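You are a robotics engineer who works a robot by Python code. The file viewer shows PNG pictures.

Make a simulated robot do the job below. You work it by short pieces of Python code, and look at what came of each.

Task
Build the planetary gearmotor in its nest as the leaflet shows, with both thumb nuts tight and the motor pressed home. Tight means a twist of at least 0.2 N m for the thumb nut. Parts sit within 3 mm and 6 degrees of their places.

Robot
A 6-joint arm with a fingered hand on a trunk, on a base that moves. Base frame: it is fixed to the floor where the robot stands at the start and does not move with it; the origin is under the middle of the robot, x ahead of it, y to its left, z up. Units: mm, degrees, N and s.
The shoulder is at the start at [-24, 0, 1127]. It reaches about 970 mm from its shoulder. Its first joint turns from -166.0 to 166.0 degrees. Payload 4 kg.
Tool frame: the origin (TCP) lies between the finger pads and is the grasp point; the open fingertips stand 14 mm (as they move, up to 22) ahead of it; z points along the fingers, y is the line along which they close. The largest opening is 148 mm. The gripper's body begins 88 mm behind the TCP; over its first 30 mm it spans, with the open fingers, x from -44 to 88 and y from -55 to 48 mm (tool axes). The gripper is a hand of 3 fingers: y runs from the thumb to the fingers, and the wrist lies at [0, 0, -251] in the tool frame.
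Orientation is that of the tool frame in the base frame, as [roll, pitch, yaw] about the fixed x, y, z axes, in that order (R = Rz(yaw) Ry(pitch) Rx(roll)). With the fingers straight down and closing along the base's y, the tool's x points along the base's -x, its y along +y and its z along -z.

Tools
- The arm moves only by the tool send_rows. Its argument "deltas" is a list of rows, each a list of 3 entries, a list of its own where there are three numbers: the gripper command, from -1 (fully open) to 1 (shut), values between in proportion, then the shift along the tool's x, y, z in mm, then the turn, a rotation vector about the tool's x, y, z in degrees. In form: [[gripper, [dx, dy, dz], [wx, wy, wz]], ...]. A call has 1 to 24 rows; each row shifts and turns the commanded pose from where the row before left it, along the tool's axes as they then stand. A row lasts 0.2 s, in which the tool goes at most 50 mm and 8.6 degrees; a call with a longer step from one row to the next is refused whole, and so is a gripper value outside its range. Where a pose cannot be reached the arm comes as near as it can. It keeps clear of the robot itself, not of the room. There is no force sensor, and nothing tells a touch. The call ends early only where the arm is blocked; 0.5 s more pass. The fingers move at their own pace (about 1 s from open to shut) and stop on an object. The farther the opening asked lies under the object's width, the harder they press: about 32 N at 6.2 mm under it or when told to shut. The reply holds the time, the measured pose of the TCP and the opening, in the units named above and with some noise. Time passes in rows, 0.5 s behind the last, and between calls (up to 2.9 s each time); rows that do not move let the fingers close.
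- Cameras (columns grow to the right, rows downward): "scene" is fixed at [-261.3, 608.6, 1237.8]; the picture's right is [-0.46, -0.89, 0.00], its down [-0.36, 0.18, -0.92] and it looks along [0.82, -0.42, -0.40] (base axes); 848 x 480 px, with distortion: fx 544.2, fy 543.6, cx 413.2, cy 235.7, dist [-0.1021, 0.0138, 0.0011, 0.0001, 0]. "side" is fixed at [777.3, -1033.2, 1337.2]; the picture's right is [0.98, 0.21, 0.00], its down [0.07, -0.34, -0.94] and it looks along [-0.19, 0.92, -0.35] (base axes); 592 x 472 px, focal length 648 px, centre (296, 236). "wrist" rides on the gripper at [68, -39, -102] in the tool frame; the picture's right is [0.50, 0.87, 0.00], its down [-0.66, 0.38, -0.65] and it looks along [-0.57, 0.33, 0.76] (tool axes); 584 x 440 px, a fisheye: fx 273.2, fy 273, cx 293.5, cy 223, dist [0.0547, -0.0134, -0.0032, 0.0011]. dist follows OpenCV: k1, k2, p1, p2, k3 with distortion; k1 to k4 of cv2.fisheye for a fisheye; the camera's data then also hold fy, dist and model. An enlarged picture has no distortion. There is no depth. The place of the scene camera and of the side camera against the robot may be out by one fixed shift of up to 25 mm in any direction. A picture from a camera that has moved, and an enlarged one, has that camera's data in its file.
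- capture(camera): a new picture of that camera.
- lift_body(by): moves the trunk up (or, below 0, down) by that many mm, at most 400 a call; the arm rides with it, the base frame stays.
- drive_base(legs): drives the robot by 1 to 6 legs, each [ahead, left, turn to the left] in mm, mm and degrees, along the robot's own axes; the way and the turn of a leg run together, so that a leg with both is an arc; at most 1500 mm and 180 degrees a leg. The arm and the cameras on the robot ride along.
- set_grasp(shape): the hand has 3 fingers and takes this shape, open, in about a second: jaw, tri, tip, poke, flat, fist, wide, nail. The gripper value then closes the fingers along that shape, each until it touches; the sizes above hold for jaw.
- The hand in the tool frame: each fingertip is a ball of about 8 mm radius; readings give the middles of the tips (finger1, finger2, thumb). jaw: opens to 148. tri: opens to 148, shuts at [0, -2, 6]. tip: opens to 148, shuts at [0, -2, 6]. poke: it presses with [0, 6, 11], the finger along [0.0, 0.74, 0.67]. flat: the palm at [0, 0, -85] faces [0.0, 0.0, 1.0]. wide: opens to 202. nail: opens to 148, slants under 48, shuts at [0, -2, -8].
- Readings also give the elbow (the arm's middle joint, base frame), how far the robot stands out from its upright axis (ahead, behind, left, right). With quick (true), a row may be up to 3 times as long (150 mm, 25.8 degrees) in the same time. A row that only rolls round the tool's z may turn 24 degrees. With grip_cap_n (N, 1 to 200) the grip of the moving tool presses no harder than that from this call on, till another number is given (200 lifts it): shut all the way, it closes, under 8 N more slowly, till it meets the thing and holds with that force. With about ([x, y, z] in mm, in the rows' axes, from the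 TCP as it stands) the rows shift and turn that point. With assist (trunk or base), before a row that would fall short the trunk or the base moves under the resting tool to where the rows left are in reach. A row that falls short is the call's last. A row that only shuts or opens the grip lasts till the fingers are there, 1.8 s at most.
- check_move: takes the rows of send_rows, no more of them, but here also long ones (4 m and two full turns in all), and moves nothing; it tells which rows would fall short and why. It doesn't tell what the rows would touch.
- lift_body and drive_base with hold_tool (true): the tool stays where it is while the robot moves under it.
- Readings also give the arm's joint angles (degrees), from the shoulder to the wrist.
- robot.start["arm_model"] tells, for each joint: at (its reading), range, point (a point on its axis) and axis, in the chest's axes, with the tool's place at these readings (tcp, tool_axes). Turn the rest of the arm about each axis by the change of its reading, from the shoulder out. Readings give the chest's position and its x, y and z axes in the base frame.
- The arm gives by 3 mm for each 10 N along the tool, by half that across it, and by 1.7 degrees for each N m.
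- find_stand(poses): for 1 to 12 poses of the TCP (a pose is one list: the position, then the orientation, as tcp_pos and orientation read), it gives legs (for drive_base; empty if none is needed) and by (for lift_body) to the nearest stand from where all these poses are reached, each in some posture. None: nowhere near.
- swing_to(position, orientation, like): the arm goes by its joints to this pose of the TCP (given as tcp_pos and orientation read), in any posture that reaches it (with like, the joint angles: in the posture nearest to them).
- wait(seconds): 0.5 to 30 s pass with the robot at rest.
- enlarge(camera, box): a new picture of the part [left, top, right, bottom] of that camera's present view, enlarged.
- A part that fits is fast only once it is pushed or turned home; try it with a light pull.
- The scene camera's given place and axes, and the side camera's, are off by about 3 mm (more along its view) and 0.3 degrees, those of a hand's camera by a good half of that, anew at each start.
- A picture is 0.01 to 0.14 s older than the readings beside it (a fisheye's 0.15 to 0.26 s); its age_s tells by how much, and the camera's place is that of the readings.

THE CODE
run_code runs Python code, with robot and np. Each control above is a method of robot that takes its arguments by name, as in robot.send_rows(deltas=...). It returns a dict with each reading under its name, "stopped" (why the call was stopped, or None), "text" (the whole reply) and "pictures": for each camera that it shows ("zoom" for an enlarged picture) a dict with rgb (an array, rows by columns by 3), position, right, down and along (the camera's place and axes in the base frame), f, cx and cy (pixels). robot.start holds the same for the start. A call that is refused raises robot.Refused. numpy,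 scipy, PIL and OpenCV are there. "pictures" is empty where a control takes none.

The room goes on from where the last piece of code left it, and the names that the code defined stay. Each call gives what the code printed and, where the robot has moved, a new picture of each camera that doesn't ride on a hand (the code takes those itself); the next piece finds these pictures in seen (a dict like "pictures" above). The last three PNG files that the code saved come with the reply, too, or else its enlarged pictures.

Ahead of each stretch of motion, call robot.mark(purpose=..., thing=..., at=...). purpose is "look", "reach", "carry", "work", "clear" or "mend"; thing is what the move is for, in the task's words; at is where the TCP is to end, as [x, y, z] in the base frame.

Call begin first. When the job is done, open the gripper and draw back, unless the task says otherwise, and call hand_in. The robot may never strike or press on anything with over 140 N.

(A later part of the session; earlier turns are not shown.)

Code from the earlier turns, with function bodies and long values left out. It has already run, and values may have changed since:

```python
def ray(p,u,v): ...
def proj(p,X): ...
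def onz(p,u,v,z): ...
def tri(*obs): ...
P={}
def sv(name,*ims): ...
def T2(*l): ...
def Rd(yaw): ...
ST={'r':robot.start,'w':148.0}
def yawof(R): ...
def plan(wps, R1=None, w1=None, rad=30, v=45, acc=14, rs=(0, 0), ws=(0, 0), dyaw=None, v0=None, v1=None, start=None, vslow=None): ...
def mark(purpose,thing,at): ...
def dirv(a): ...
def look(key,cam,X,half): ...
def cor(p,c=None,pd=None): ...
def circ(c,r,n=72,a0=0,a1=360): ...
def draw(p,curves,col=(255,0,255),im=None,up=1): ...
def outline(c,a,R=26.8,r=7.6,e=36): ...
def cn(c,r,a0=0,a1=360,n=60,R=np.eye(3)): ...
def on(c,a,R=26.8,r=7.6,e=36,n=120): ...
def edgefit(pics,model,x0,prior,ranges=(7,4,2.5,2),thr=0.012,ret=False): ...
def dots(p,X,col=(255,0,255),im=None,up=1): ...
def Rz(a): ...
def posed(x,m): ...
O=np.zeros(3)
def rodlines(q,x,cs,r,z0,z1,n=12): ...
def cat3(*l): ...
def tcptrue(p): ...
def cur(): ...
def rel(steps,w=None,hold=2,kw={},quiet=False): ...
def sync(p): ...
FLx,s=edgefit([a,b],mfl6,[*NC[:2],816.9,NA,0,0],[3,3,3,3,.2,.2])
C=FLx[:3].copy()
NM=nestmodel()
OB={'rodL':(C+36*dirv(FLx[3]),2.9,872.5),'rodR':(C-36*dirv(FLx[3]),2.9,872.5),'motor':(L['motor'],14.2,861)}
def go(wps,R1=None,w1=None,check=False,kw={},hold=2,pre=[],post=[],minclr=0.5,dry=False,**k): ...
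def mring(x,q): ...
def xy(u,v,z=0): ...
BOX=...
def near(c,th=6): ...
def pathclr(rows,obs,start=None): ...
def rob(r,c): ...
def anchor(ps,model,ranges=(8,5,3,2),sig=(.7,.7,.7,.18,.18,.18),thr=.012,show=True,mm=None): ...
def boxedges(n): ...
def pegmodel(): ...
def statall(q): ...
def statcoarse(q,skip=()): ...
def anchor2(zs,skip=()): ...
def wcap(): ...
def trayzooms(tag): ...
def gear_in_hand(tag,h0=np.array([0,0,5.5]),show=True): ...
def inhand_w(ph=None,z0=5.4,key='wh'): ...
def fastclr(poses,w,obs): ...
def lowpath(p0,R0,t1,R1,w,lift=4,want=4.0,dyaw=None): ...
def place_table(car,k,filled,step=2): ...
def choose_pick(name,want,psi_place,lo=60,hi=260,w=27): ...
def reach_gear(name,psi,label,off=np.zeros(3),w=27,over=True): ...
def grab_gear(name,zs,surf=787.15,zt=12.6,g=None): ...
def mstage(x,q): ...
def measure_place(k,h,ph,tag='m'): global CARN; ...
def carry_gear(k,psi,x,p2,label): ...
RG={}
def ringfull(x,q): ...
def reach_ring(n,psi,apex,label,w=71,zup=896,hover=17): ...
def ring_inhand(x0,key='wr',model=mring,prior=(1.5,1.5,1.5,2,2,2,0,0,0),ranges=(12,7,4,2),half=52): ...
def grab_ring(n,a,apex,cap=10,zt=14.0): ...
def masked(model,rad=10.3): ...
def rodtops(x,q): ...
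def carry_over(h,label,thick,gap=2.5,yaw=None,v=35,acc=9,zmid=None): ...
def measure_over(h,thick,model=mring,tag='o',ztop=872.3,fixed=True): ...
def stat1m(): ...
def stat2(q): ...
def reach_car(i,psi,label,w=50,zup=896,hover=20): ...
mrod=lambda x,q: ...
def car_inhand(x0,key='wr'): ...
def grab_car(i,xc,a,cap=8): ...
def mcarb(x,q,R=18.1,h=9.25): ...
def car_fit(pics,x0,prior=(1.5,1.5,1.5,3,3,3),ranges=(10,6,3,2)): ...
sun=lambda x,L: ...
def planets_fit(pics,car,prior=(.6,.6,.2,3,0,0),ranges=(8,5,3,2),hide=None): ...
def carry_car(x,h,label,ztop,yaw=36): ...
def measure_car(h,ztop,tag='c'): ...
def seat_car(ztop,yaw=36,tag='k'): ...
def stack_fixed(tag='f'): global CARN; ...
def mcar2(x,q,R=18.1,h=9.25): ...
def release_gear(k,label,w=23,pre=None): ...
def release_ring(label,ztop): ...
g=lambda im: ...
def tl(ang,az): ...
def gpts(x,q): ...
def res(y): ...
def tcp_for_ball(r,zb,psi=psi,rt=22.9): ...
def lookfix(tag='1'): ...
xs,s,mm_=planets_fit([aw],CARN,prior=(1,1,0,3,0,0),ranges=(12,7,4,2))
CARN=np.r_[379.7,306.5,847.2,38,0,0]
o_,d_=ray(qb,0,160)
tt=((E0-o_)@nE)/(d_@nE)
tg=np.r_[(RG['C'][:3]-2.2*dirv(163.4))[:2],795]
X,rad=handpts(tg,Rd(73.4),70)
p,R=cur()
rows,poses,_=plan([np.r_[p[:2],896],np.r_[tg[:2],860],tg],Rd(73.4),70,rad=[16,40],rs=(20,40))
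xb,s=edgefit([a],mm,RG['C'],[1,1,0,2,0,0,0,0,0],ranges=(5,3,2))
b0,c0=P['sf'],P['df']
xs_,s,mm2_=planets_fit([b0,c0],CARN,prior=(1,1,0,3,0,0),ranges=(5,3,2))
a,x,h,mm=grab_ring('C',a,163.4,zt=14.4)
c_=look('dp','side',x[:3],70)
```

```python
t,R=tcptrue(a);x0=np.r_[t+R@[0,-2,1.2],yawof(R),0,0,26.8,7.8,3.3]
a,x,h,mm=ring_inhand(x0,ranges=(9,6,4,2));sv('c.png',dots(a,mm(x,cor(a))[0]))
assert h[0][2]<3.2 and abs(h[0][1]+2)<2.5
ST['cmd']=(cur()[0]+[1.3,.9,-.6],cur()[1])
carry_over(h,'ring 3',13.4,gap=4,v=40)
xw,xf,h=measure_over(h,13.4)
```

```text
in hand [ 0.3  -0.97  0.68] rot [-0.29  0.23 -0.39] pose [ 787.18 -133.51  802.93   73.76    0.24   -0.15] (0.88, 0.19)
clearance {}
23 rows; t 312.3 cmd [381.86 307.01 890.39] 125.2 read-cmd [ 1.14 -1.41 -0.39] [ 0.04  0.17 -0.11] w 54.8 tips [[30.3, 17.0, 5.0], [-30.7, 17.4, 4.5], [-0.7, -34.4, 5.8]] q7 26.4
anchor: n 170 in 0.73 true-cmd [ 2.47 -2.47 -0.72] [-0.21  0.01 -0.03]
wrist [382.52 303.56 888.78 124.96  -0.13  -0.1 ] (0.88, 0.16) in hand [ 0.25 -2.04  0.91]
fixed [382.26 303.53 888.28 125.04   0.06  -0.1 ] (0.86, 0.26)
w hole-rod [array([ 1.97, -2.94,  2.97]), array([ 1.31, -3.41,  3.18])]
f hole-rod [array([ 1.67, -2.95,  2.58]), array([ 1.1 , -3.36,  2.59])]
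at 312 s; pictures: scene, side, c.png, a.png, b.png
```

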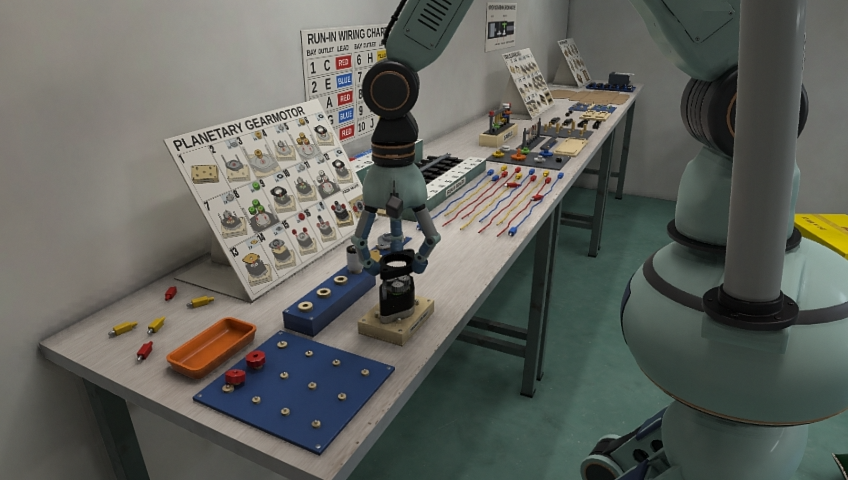

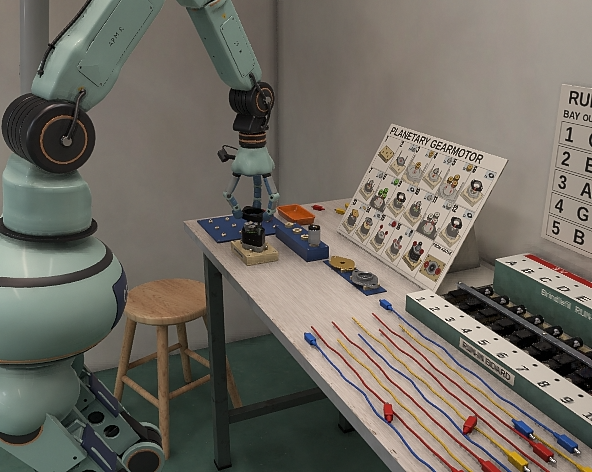

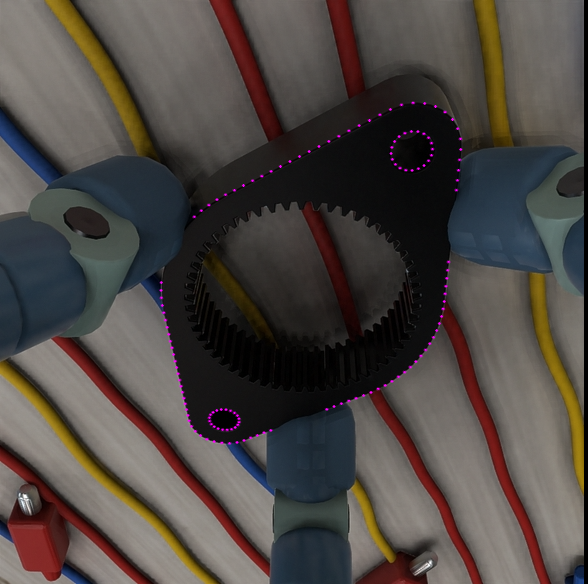

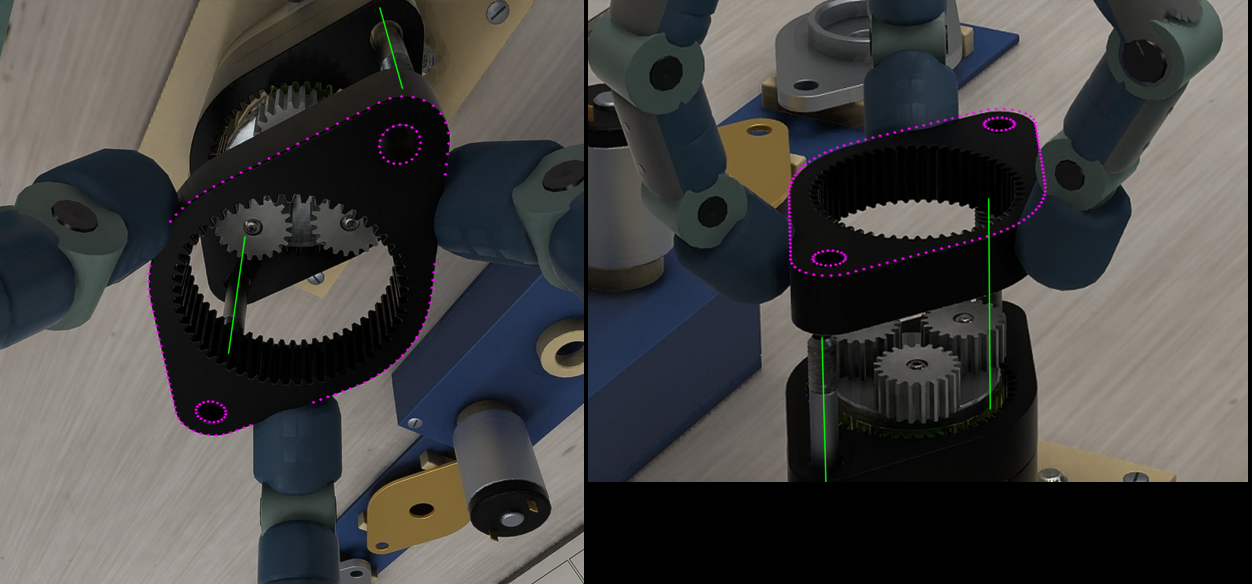

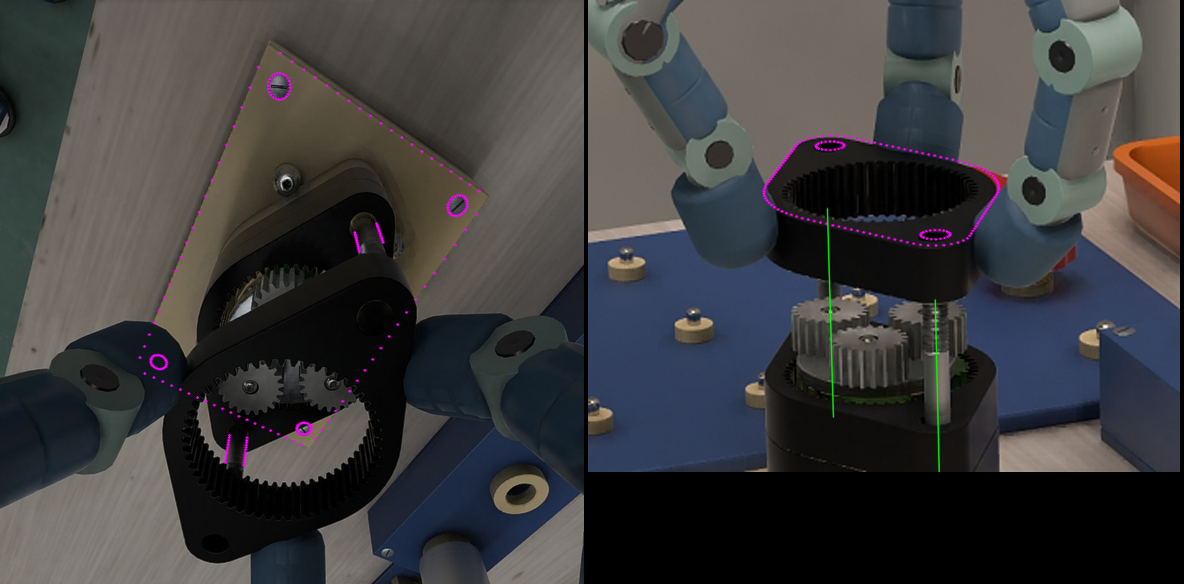

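```python
mark('carry','ring 3',np.r_[cur()[0][:2]+[-1.4,2.7],857.5])
rel([(-.8,1.6,-.4,.3),(-.55,1.1,-1.0,.3)])
xw,xf,h=measure_over(h,13.4)
```

```text
t 313.2 cmd [380.51 309.71 888.99] 125.8 read-cmd [ 1.09 -0.11 -1.79] [ 0.12  0.23 -0.21] w 54.8 tips [[31.1, 16.6, 5.1], [-30.7, 17.4, 4.5], [-0.7, -34.4, 5.8]] q7 26.3
anchor: n 166 in 0.73 true-cmd [ 2.44 -1.72 -0.69] [-0.12 -0.   -0.07]
wrist [381.11 307.03 887.42 125.54  -0.1   -0.05] (0.86, 0.17) in hand [ 0.3  -2.04  0.89]
fixed [381.12 306.62 887.05 125.56   0.14  -0.08] (0.85, 0.28)
w hole-rod [array([0.26, 0.33, 1.65]), array([0.19, 0.29, 1.79])]
f hole-rod [array([ 0.26, -0.03,  1.39]), array([ 0.22, -0.06,  1.31])]
at 313 s; pictures: scene, side, a.png, b.png
```

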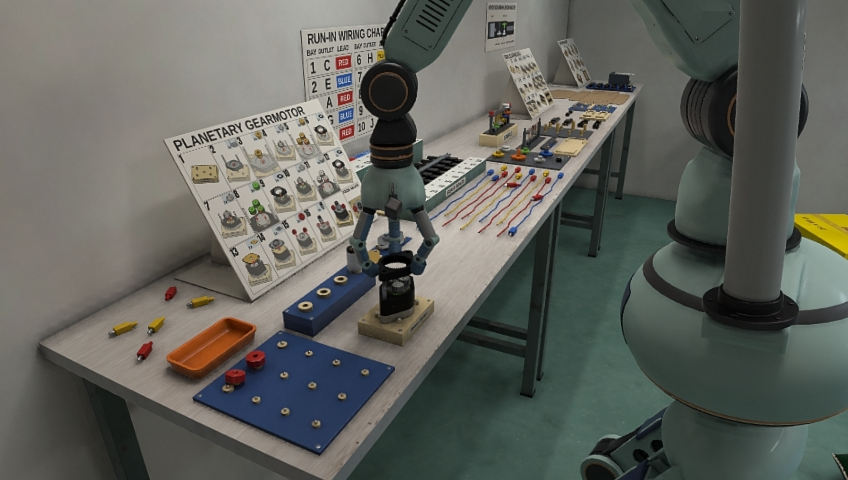

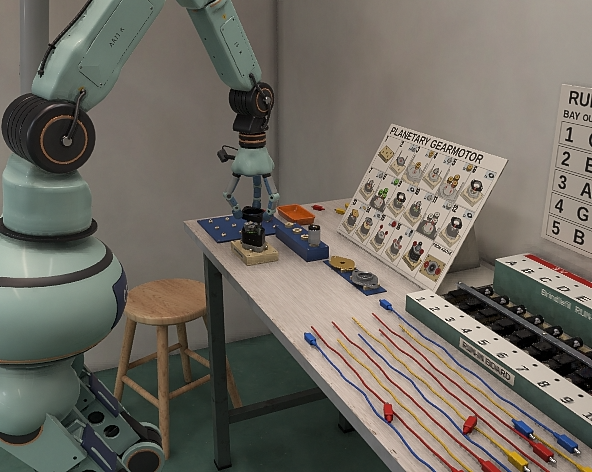

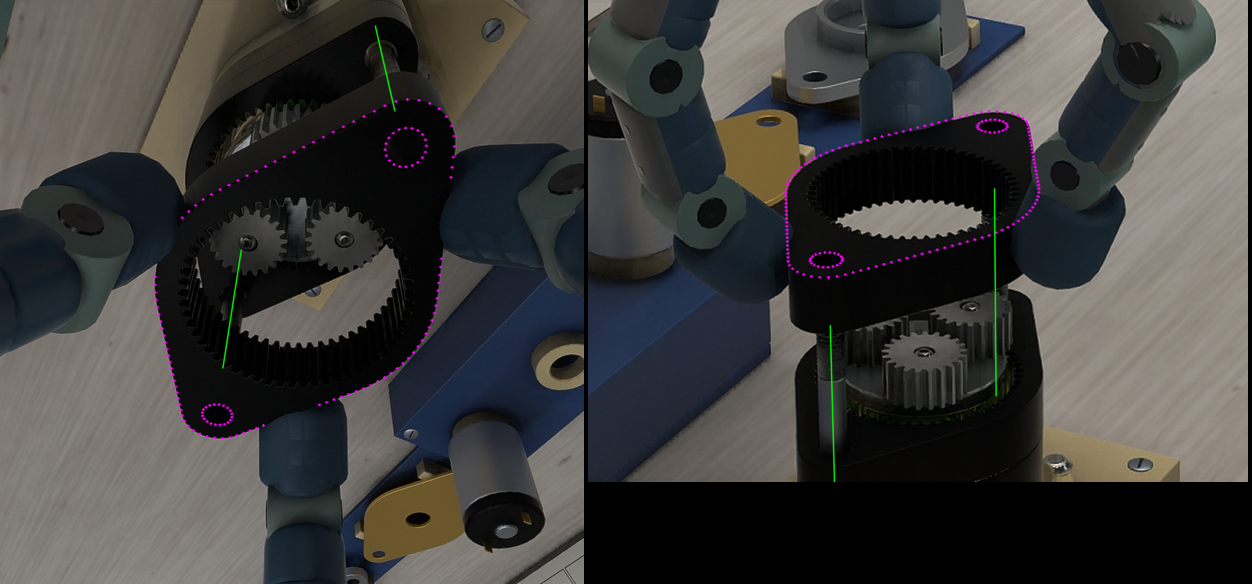

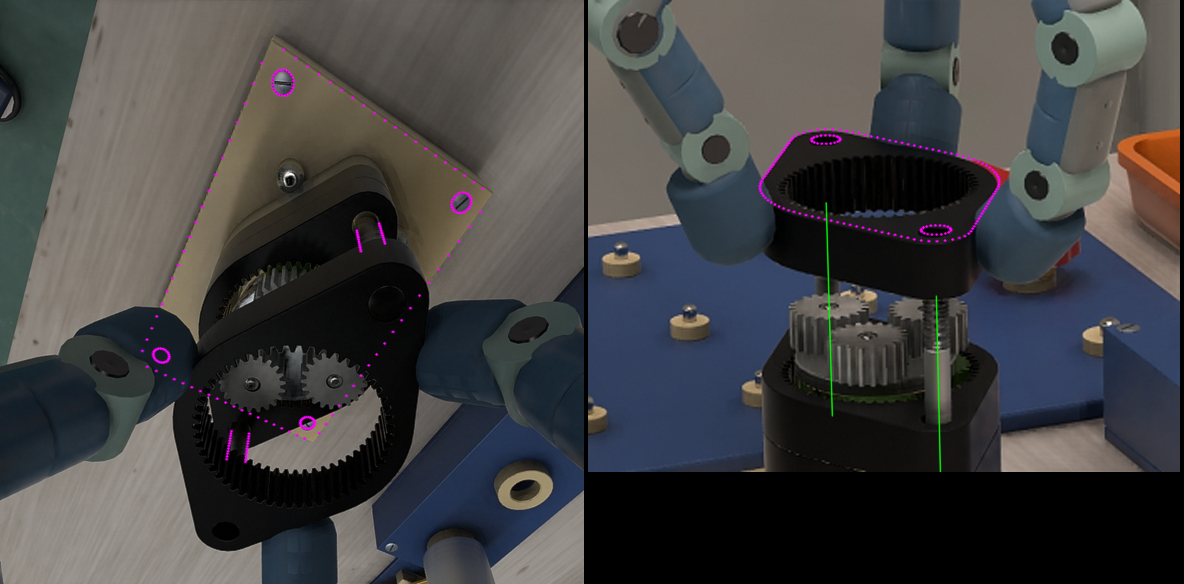

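```python
rel([(-.35,-.2,-1.3),(0,0,-1.7),(0,0,-2.2),(0,0,-3.5),(-.1,0,-4.5),(0,0,-3.3),(0,0,-1.5),(0,0,-1.5),(0,0,-1.8)])
xw,xf,h=measure_over(h,13.4)
```

```text
t 315.5 cmd [380.06 309.51 867.69] 125.8 read-cmd [ 0.94 -0.51  0.41] [ 0.04  0.17 -0.21] w 54.8 tips [[31.3, 16.5, 5.0], [-31.0, 17.5, 6.2], [-0.3, -34.9, 6.1]] q7 27.0
anchor: n 160 in 0.64 true-cmd [ 2.22 -1.3   0.59] [-0.02  0.03 -0.12]
wrist [380.44 306.88 867.45 125.89   0.08  -0.11] (0.81, 0.2) in hand [-0.   -2.27  0.84]
fixed [380.34 306.84 867.6  126.01   0.17  -0.11] (0.76, 0.32)
w hole-rod [array([ -0.58,   0.09, -18.24]), array([ -0.29,   0.3 , -18.25])]
f hole-rod [array([ -0.75,   0.03, -18.05]), array([ -0.33,   0.33, -18.14])]
at 316 s; pictures: scene, side, a.png, b.png
```

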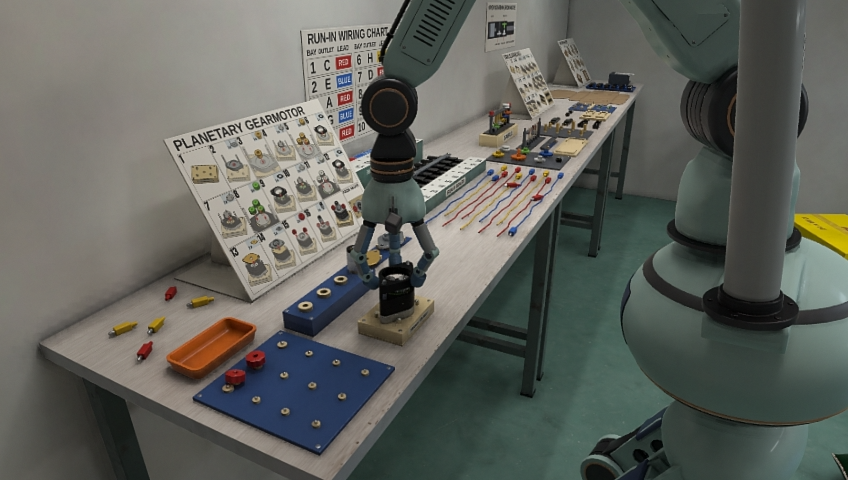

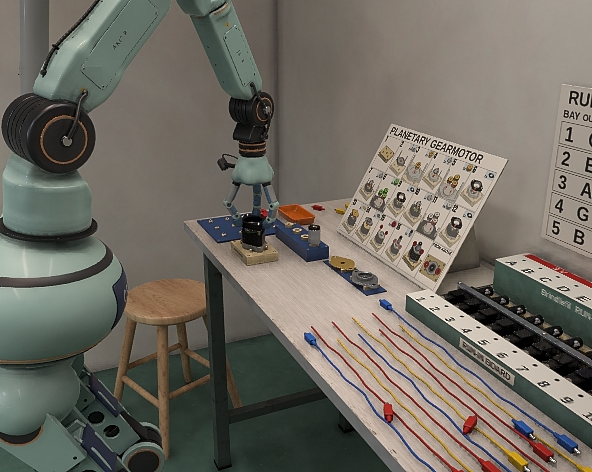

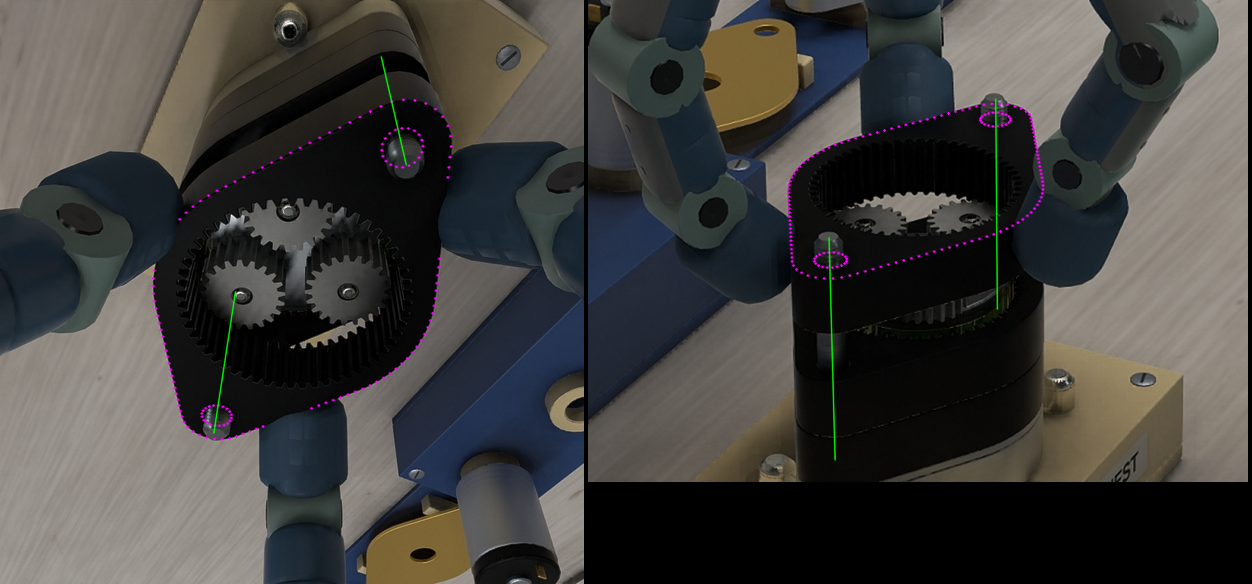

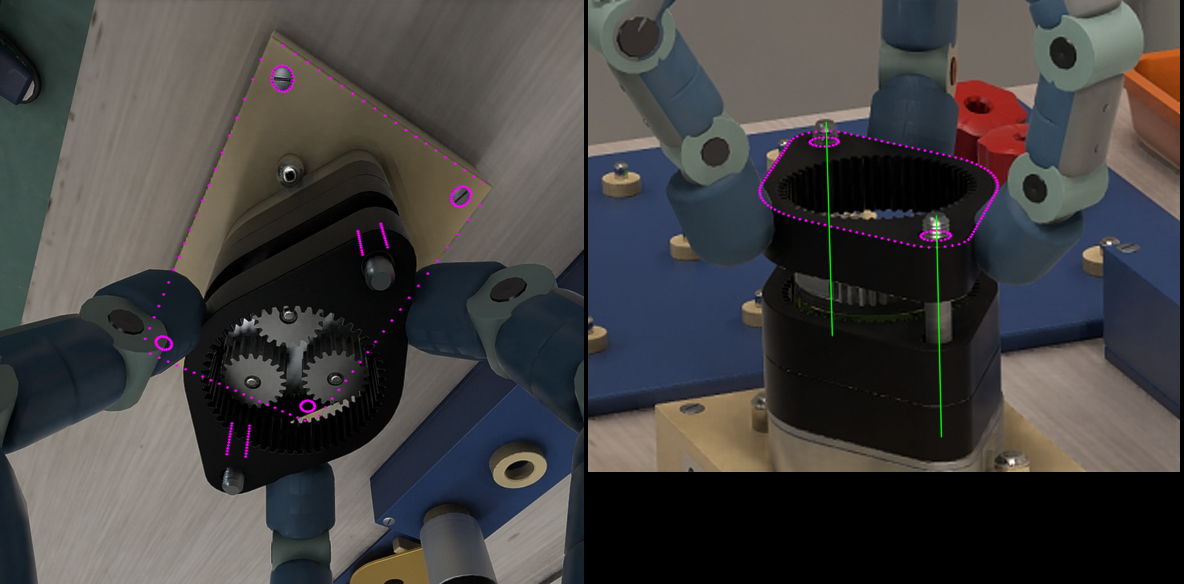

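```python
rel([(.15,0,-2.2,-.2),(.15,-.1,-3.2),(0,0,-3.2),(0,0,-1.8),(0,0,-.9)],hold=1)
def stat2(q): return cat3(NM,posed(FLx,rodlines(q,FLx,[(36,0),(-36,0)],2.8,ST['z0'],ST.get('z1',42),n=6)))
ST['z0']=41;ST['z1']=44.5;stat1=stat2
R3x,aw=release_ring('ring 3',856.7)
xs3,s,_=planets_fit([aw],CARN,prior=(1,1,0,3,0,0));print('stage (wrist)',xs3,s)
SHx=np.r_[590,271.4,794,126,0,0,26.8,7.8,3.3]
b=look('ssh','scene',SHx[:3],55);c_=look('dsh','side',SHx[:3],55)
sv('b.png',dots(b,mring(SHx,cor(b))[0]),dots(c_,mring(SHx,cor(c_))[0]))
```

```text
t 316.8 cmd [380.36 309.41 856.39] 125.6 read-cmd [ 0.24 -0.71  1.11] [ 0.2   0.28 -0.11] w 54.8 tips [[31.3, 16.5, 5.0], [-31.3, 15.9, 5.3], [-0.3, -34.9, 6.1]] q7 27.4
t 318.1 cmd [380.36 309.41 856.39] 125.6 read-cmd [-1.46 -0.21 -0.39] [ 0.12  0.23 -0.01] w 65.7 tips [[34.6, 19.6, 6.3], [-35.3, 18.9, 6.0], [-0.5, -41.2, 6.2]] q7 27.3
t 319.1 cmd [380.36 309.41 872.39] 125.6 read-cmd [ 0.94 -2.21 -0.59] [ 0.12  0.23 -0.01] w 66.0 tips [[34.6, 19.6, 6.3], [-35.3, 18.9, 6.0], [-0.5, -41.2, 6.2]] q7 26.7
anchor: n 179 in 0.73 true-cmd [ 1.79 -2.17  0.28] [-0.04  0.04  0.08]
[380.32 306.72 856.66 125.38   0.     0.15  26.8    7.8    3.3 ] (0.79, 0.36)
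stage (wrist) [379.7  306.35 847.2   38.06   0.     0.  ] (0.54, 0.68)
at 319 s; pictures: scene, side, a.png, b.png
```

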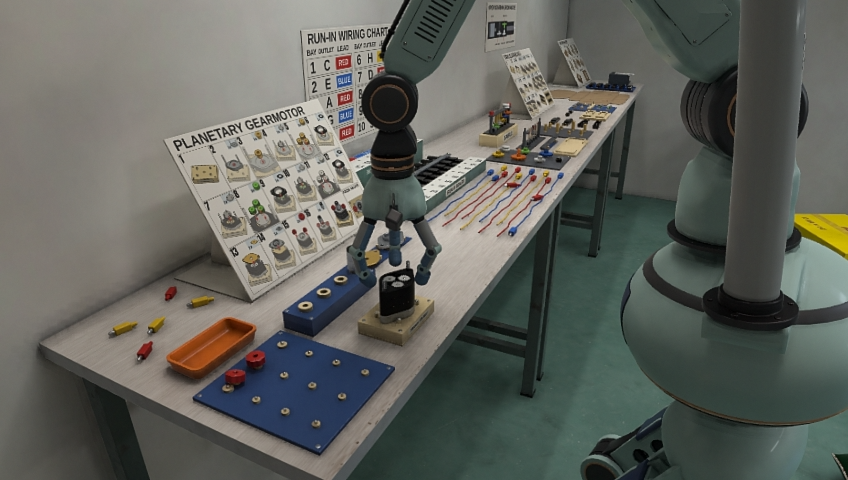

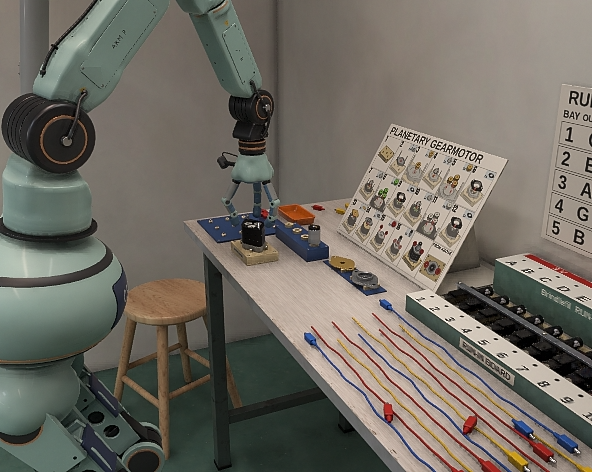

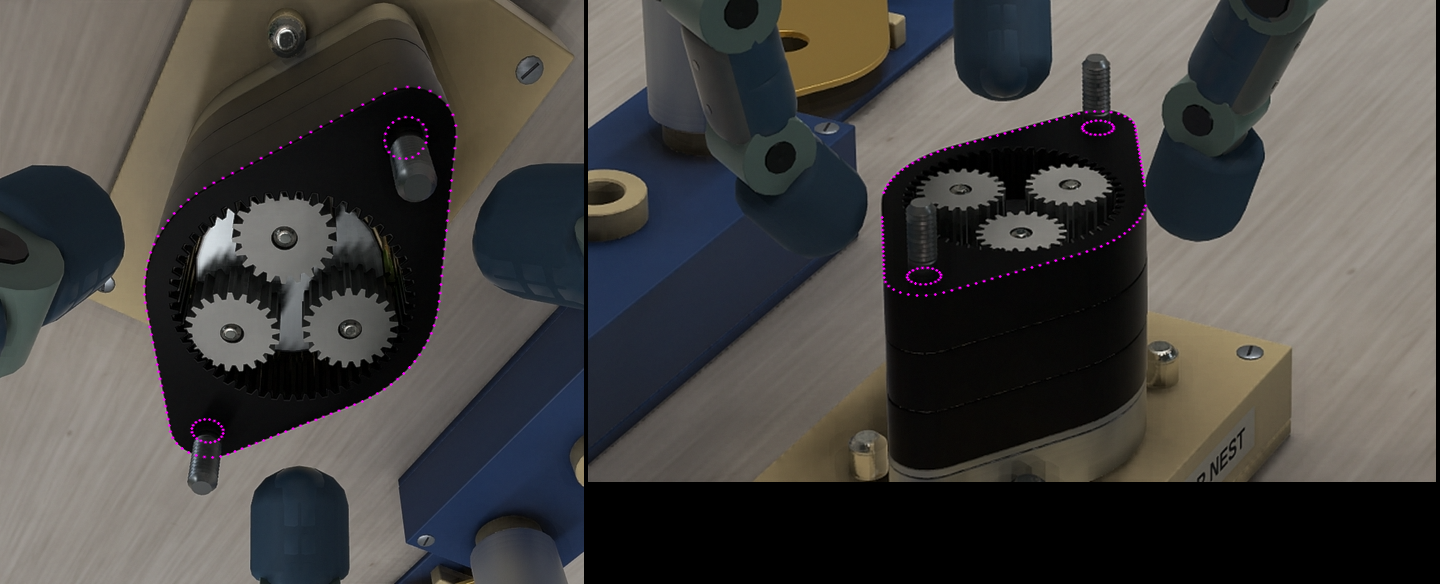

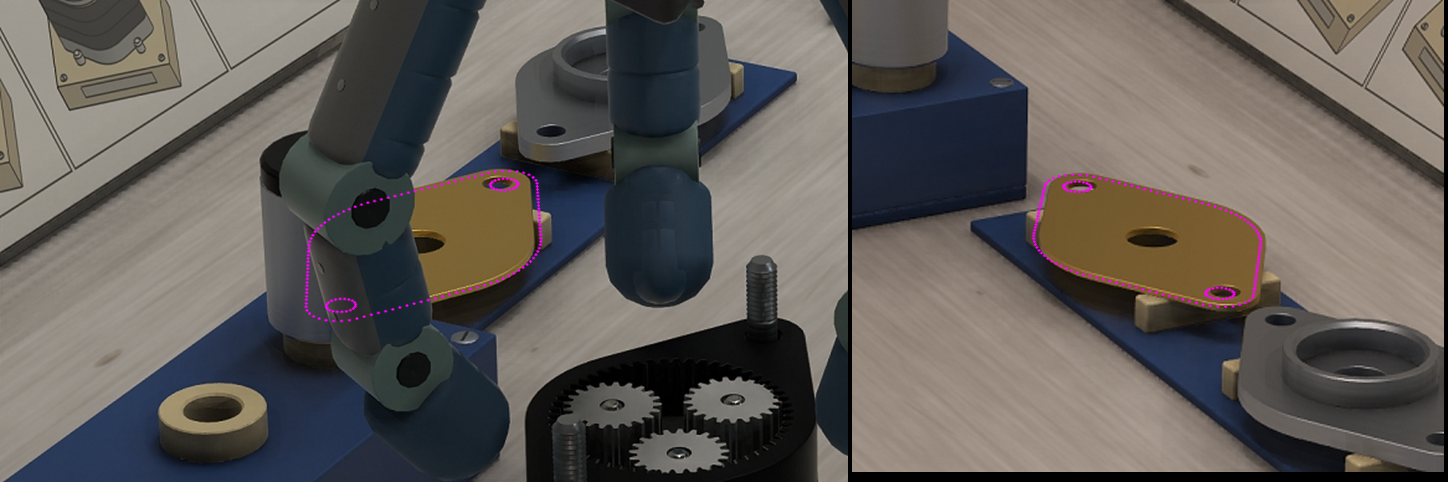

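```python
c1=look('dsh1','side',SHx[:3]+[0,0,-3],48);c2=look('dsh2','side',[612,240,790],30);b1=look('ssh1','scene',[600,240,790],30)
sv('a.png',g(c1['rgb']),g(c2['rgb']))
print([k for k in P if k.startswith('w')][:80])
print(BOX.keys(),BOX)
sv('b.png',g(b1['rgb']))
```

```text
['w_fl', 'w_car', 'w_tip', 'w1_fl', 'w1_n', 'w2_fl', 'w3_fl', 'w4_fl', 'w5_fl', 'w5_a', 'w5_b', 'w5_c', 'w6_a', 'w6_b', 'w6_c', 'w6_fl', 'w7_fl', 'wn1', 'wn2', 'wb1', 'wb_Y1', 'wb_Y2', 'wb_G1', 'wb_G2', 'wb_W2', 'wb_Y3', 'wb_nB', 'wb_car', 'wb2', 'wb3', 'wb4', 'wb5', 'wb6', 'wb7', 'wb7z', 'wb8', 'wb8z', 'wc1', 'wc2', 'wc3', 'wc4', 'wc5', 'wc6', 'wc7', 'wy1', 'wy2', 'wy3', 'wy4', 'wy5', 'wy6', 'wy6z', 'wg1', 'wzg1', 'w_d1', 'wd2', 'wd3', 'wd3_0', 'wd3_1', 'wd3_2', 'wd4_0', 'wd4_1', 'wd4_2', 'wd5_0', 'wd5_1', 'wd5_2', 'wd6_0', 'wd6_1', 'wd6_2', 'wd7_0', 'wd7_1', 'wzh1', 'wzh2', 'wd8_0', 'wd8_1', 'wd9_0', 'wd9_1', 'wd9_2', 'wd10_0', 'wd10_1', 'wd10_2']
dict_keys(['rack', 'nest', 'tray']) {'rack': (np.float64(-68.19220142309834), np.float64(116.02274277886254), np.float64(580.054751664069), np.float64(638.054751664069), 811), 'nest': (np.float64(-32.30173659518394), np.float64(77.09826340481607), np.float64(451.0545902284263), np.float64(526.4545902284264), 803), 'tray': (np.float64(131.70013724808695), np.float64(316.70013724808695), np.float64(431.2865642924604), np.float64(632.2865642924604), 787.1)}
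at 319 s; pictures: a.png, b.png
```

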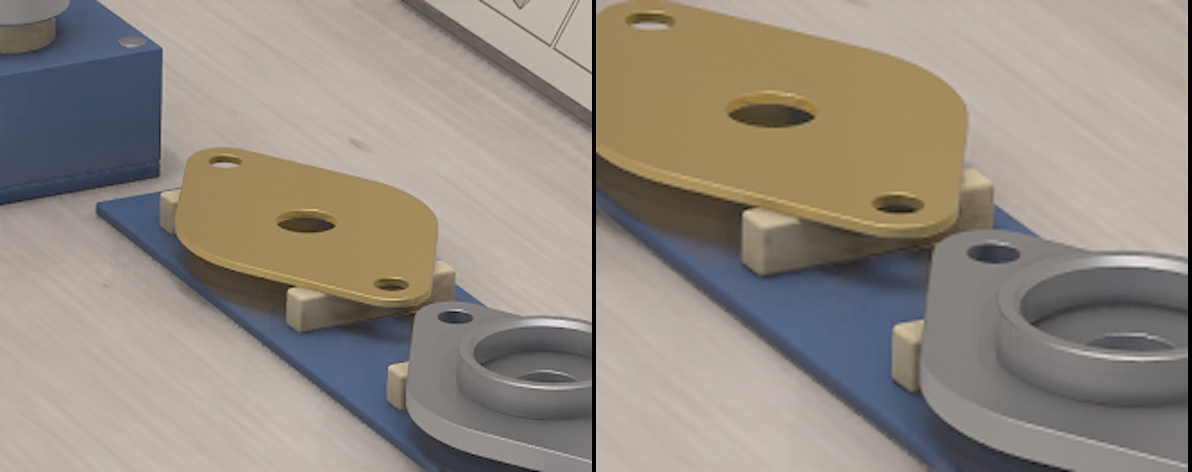

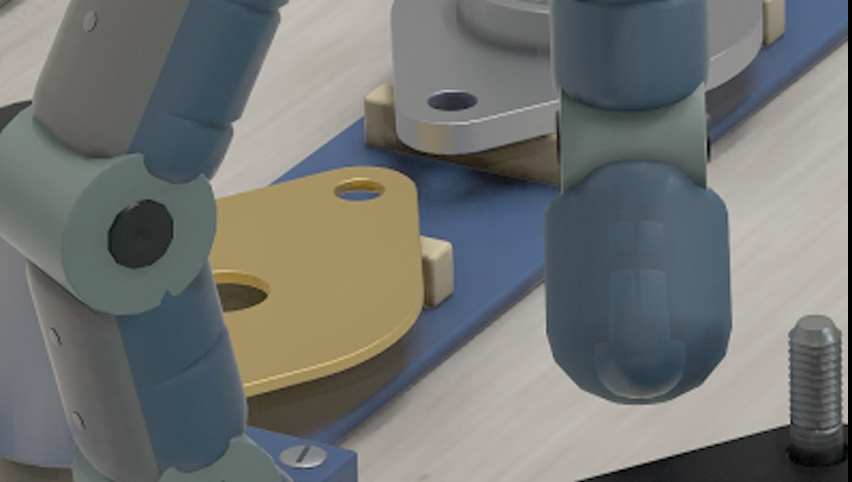

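```python
def mshim(x,q): return posed(x,cat3(on(O,0,x[6],x[7]),cn([36,0,0],x[8],n=20),cn([-36,0,0],x[8],n=20),cn(O,x[9],n=30)))
print(T2((c2,302,203),(b1,358,188)))
xs,s=edgefit([c1,c2],mshim,np.r_[SHx,6.3],[2,2,0,2,0,0,.5,.5,.3,.5],ranges=(8,4,2));print(xs,s)
def mshim_b(x,q):
    m=mshim(x,q)
    if q['cam']=='scene':
        uv=proj(q,m[0]);ok=uv[:,0]>250;m=tuple(v[ok] for v in m)
    return m
xs,s=edgefit([c1,c2,b1],mshim_b,xs,[2,2,1,2,0,0,.2,.2,.2,.2],ranges=(8,4,2));print(xs,s);SHx=xs
def loc(X,x=None):
    x=SHx if x is None else x;return (Rz(-x[3])@(X-np.r_[x[:2],0])).round(1)
q1,q2=cor(c1),cor(c2);zb=SHx[2]-1.5
for nm,q,u,v in(('near bar -v front',q2,167,228),('near bar -v back',q2,148,212),('near bar +v front',q2,395,185),('near bar +v back',q2,378,170),('far bar -v back',q1,161,193),('far bar -v front',q1,173,204),('mf bar -v back',q2,298,326),('mf bar -v front',q2,318,343)):
    print(nm,loc(onz(q,u,v,zb)))
X=onz(q2,167,228,zb);o_,d_=ray(q2,167,278);tt=np.linalg.norm((X-o_)[:2])/np.linalg.norm(d_[:2]);zp=(o_+tt*d_)[2];print('plate z',zp)
for nm,u,v in(('plate corner',97,207),('plate edge',400,445),('plate +v',490,303)): print(nm,loc(onz(q1,u,v,zp)))
print('rack corners',loc(onz(q1,160,50,811)),loc(onz(q1,0,73,811)))
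sv('a.png',dots(c1,mshim(xs,cor(c1))[0],im=g(c1['rgb'])),dots(b1,mshim(xs,cor(b1))[0],im=g(b1['rgb'])))
```

```text
Traceback (most recent call last):
  File "code204", line 2, in <module>
    print(T2((c2,302,203),(b1,358,188)))
          ~~^^^^^^^^^^^^^^^^^^^^^^^^^^^
  File "code15", line 3, in T2
    X,e=tri(*[(cor(P[k]),u,v) for k,u,v in l]); return X,e
                   ~^^^
TypeError: unhashable type: 'dict'
at 319 s; pictures: none, as the robot has not moved
```

```python
print(T2(('dsh2',302,203),('ssh1',358,188)))
xs,s=edgefit([c1,c2],mshim,np.r_[SHx,6.3],[2,2,0,2,0,0,.5,.5,.3,.5],ranges=(8,4,2));print(xs,s)
bmask={}
def mshim_b(x,q):
    m=mshim(x,q)
    if q['cam']=='scene':
        if 'k' not in bmask: bmask['k']=proj(q,m[0])[:,0]>250
        m=tuple(v[bmask['k']] for v in m)
    return m
xs,s=edgefit([c1,c2,b1],mshim_b,xs,[2,2,1,2,0,0,.2,.2,.2,.2],ranges=(8,4,2));print(xs,s);SHx=xs
def loc(X,x=None):
    x=SHx if x is None else x;return (Rz(-x[3])@(X-np.r_[x[:2],0])).round(1)
q1,q2=cor(c1),cor(c2);zb=SHx[2]-1.5
for nm,q,u,v in(('near bar -v front',q2,167,228),('near bar -v back',q2,148,212),('near bar +v front',q2,395,185),('near bar +v back',q2,378,170),('far bar -v back',q1,161,193),('far bar -v front',q1,173,204),('mf bar -v back',q2,298,326),('mf bar -v front',q2,318,343)):
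    print(nm,loc(onz(q,u,v,zb)))
X=onz(q2,167,228,zb);o_,d_=ray(q2,167,278);tt=np.linalg.norm((X-o_)[:2])/np.linalg.norm(d_[:2]);zp=(o_+tt*d_)[2];print('plate z',zp)
for nm,u,v in(('plate corner',97,207),('plate edge',400,445),('plate +v',490,303)): print(nm,loc(onz(q1,u,v,zp)))
print('rack corners',loc(onz(q1,160,50,811)),loc(onz(q1,0,73,811)))
sv('a.png',dots(c1,mshim(xs,cor(c1))[0],im=g(c1['rgb'])),dots(b1,mshim(xs,cor(b1))[0],im=g(b1['rgb'])))
```

```text
(array([612.51, 243.54, 794.23]), array([0.15, 0.15]))
code23:34: RuntimeWarning: invalid value encountered in arccos
  th=np.degrees(np.arccos((R-r)/e));c=np.array(c,float)
[591.13 272.25 794.   126.16   0.     0.    26.96   7.99   3.28   6.06] (0.81, 0.27)
[591.21 272.48 793.95 126.27   0.     0.    26.83   7.98   3.38   6.14] (0.81, 0.3)
near bar -v front [-32.5  18.6 792.4]
near bar -v back [-26.6  18.4 792.4]
near bar +v front [-32.3 -16.3 792.4]
near bar +v back [-26.8 -16.7 792.4]
far bar -v back [ 29.2  18.3 792.4]
far bar -v front [ 22.8  18.8 792.4]
mf bar -v back [-68.2  18.4 792.4]
mf bar -v front [-74.1  18.6 792.4]
plate z 785.1821471802974
plate corner [ 43.6  25.8 785.2]
plate edge [-87.8  26.4 785.2]
plate +v [-34.7 -23.6 785.2]
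rack corners [ 59.7   3.3 811. ] [ 61.7  39.7 811. ]
at 319 s; pictures: a.png
```

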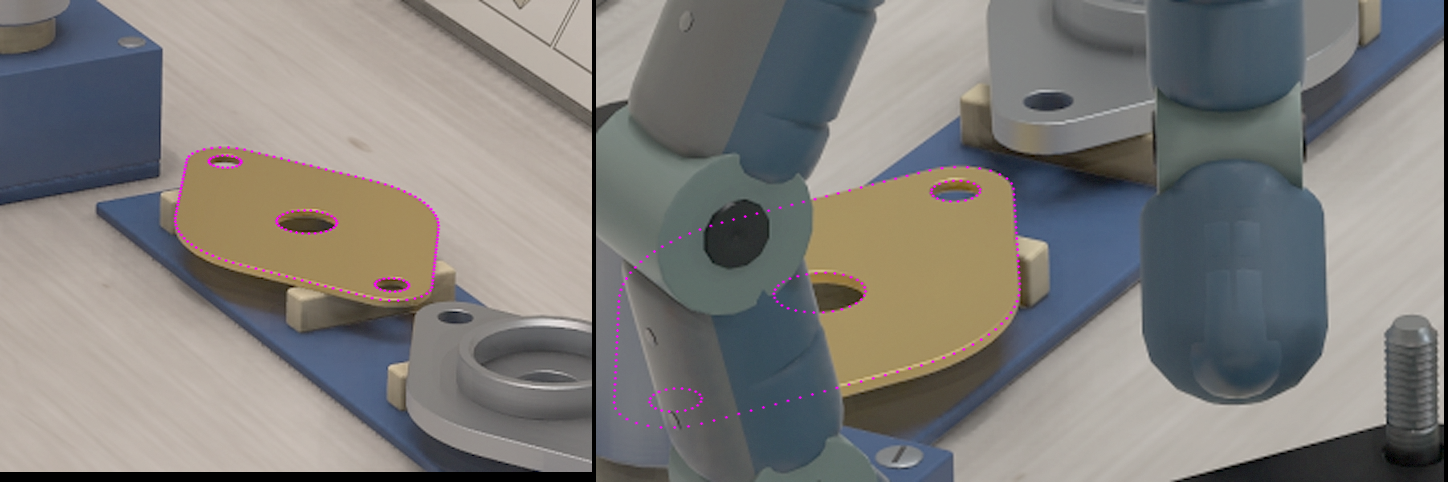

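```python
sync(P['wa']);OB['flange']=(C.copy(),27,857)
MF0=np.r_[648.1,192.55,797.3,125.9,0,0]
OB['mfl']=(MF0[:3].copy(),27,804)
yv=dirv(SHx[3]+90);tg=np.r_[(SHx[:3]-9*yv)[:2],798.2];p,R=cur()
mark('reach','brass shim',tg)
go([np.r_[p[:2],898],np.r_[tg[:2],885],tg+[0,0,15]],Rd(SHx[3]),77,rad=[16,35],rs=(25,25),ws=(25,25),vslow=((0,50),(12,10)),check=True,minclr=2)
wcap();a=look('wr','wrist',SHx[:3],56);ST['true']=tcptrue(a)
mm=masked(mshim);anchor(a,lambda q:mm(SHx,q),ranges=(14,8,4,2),sig=(1,1,1,.18,.18,.18))
xb,s=edgefit([a],mm,SHx,[1,1,0,2,0,0,0,0,0,0],ranges=(5,3,2));print(xb,s)
sv('a.png',dots(a,mm(xb,cor(a))[0]),ST['wv']['rgb'])
c1=look('dsh1','side',SHx[:3]+[0,0,3],60);sv('b.png',c1['rgb'],look('ssh1','scene',SHx[:3]+[0,0,3],60)['rgb'])
```

```text
clearance {}
13 rows; t 321.8 cmd [598.47 277.8  813.21] 126.3 read-cmd [-0.67  1.6  -1.01] [-0.08 -0.06 -0.27] w 76.2 tips [[39.9, 23.6, 6.7], [-40.0, 22.4, 6.2], [-0.1, -45.7, 6.0]] q7 1.5
anchor: n 185 in 0.82 true-cmd [-1.36  0.56 -0.59] [-0.11 -0.03 -0.07]
[591.26 272.44 793.95 126.09   0.     0.    26.83   7.98   3.38   6.14] (0.9, 0.29)
at 322 s; pictures: scene, side, a.png, b.png
```

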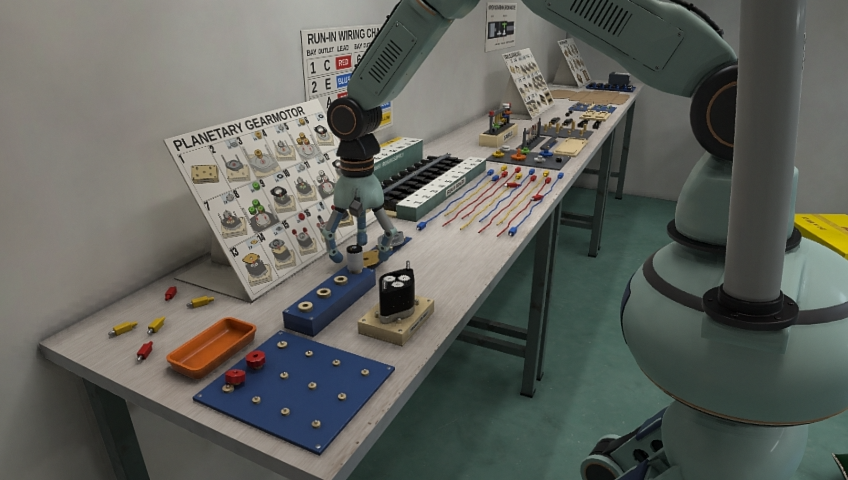

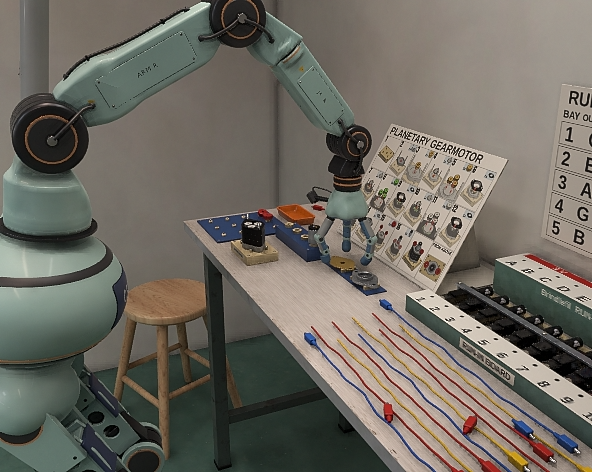

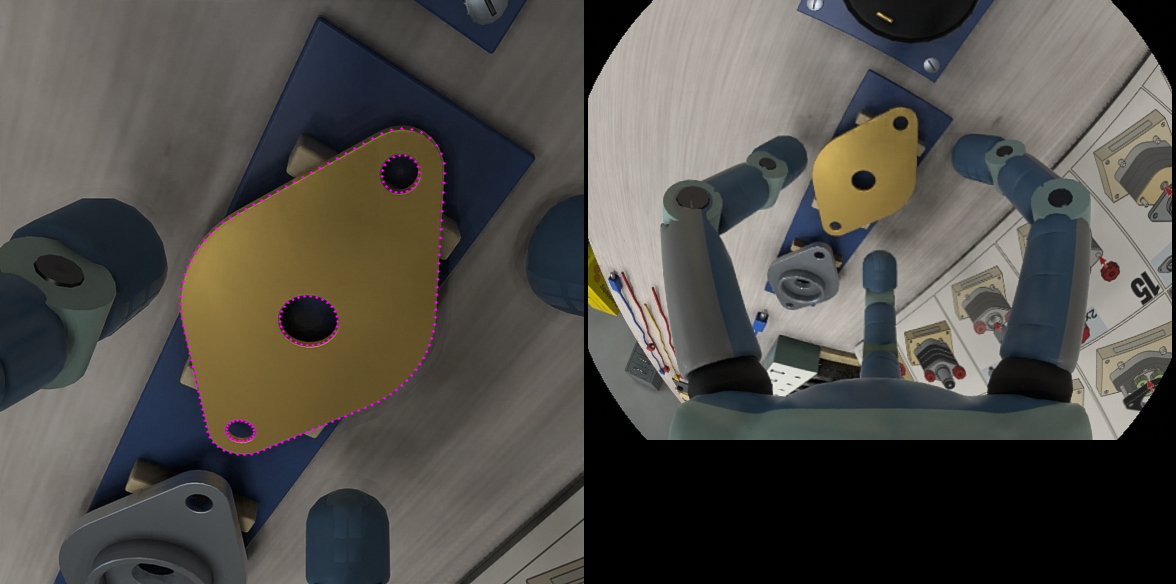

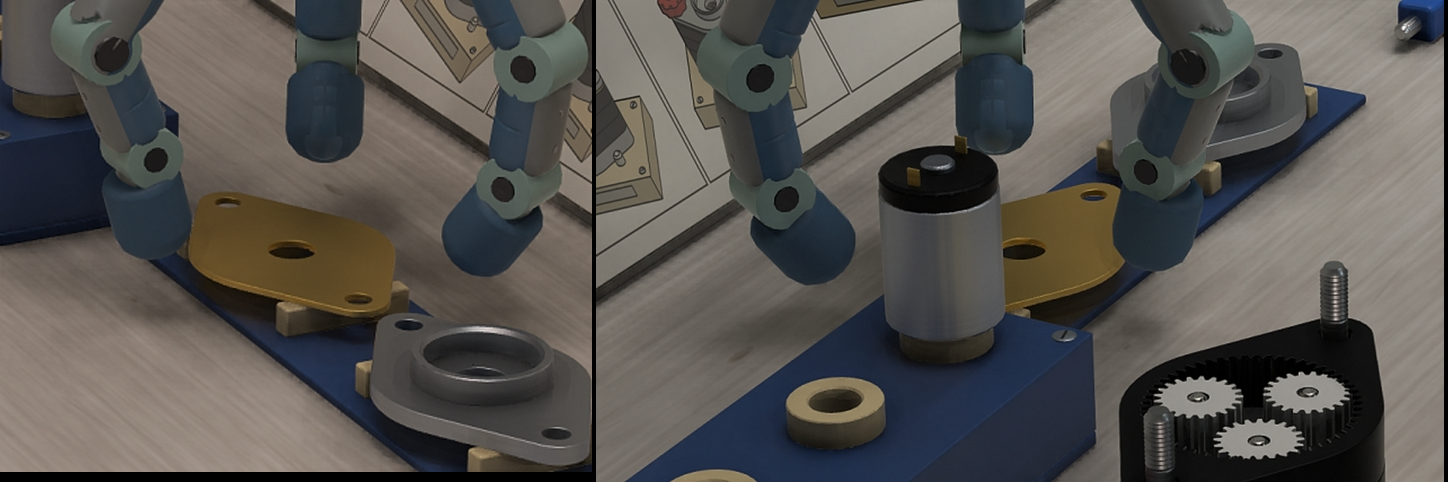

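```python
qa=cor(a)
X,e=tri((qa,320,17),(q1,97,207));print('plate corner',loc(X),e)
X,e=tri((qa,181,378),(q2,148,212));print('near bar corner',loc(X),e)
X,e=tri((qa,135,460),(q2,298,326));print('mf bar corner',loc(X),e)
print('plate +x -y',loc(onz(qa,534,158,784.3)))
z1=look('wz1','wrist',SHx[:3]+Rz(SHx[3])@[26,14,-1],13);z2=look('wz2','wrist',SHx[:3]+Rz(SHx[3])@[0,0,-1],9);z3=look('wz3','wrist',SHx[:3]+Rz(SHx[3])@[26,-15,-1],13)
def L(*pts): return np.array([SHx[:3]*[1,1,0]+Rz(SHx[3])@np.array(p_,float) for p_ in pts])
cv=[outline(SHx[:3],SHx[3],26.83,7.98),outline(SHx[:3]-[0,0,1.5],SHx[3],26.83,7.98),circ(SHx[:3],6.14),circ(SHx[:3]-[0,0,1.5],6.14),L((22.8,18.5,792.4),(29.2,18.5,792.4),(29.2,-16.5,792.4),(22.8,-16.5,792.4),(22.8,18.5,792.4))]
sv('a.png',draw(z1,cv,im=g(z1['rgb'])),draw(z2,cv,im=g(z2['rgb'])));sv('b.png',draw(z3,cv,im=g(z3['rgb'])),look('wmf','wrist',MF0[:3],50)['rgb'])
```

```text
plate corner [ 48.6  23.4 782.9] [0.12 0.12]
near bar corner [-28.1  18.6 793.3] [0.55 0.55]
mf bar corner [-63.8  17.5 789.9] [1.51 1.51]
plate +x -y [ 48.7 -23.3 784.3]
at 322 s; pictures: a.png, b.png
```

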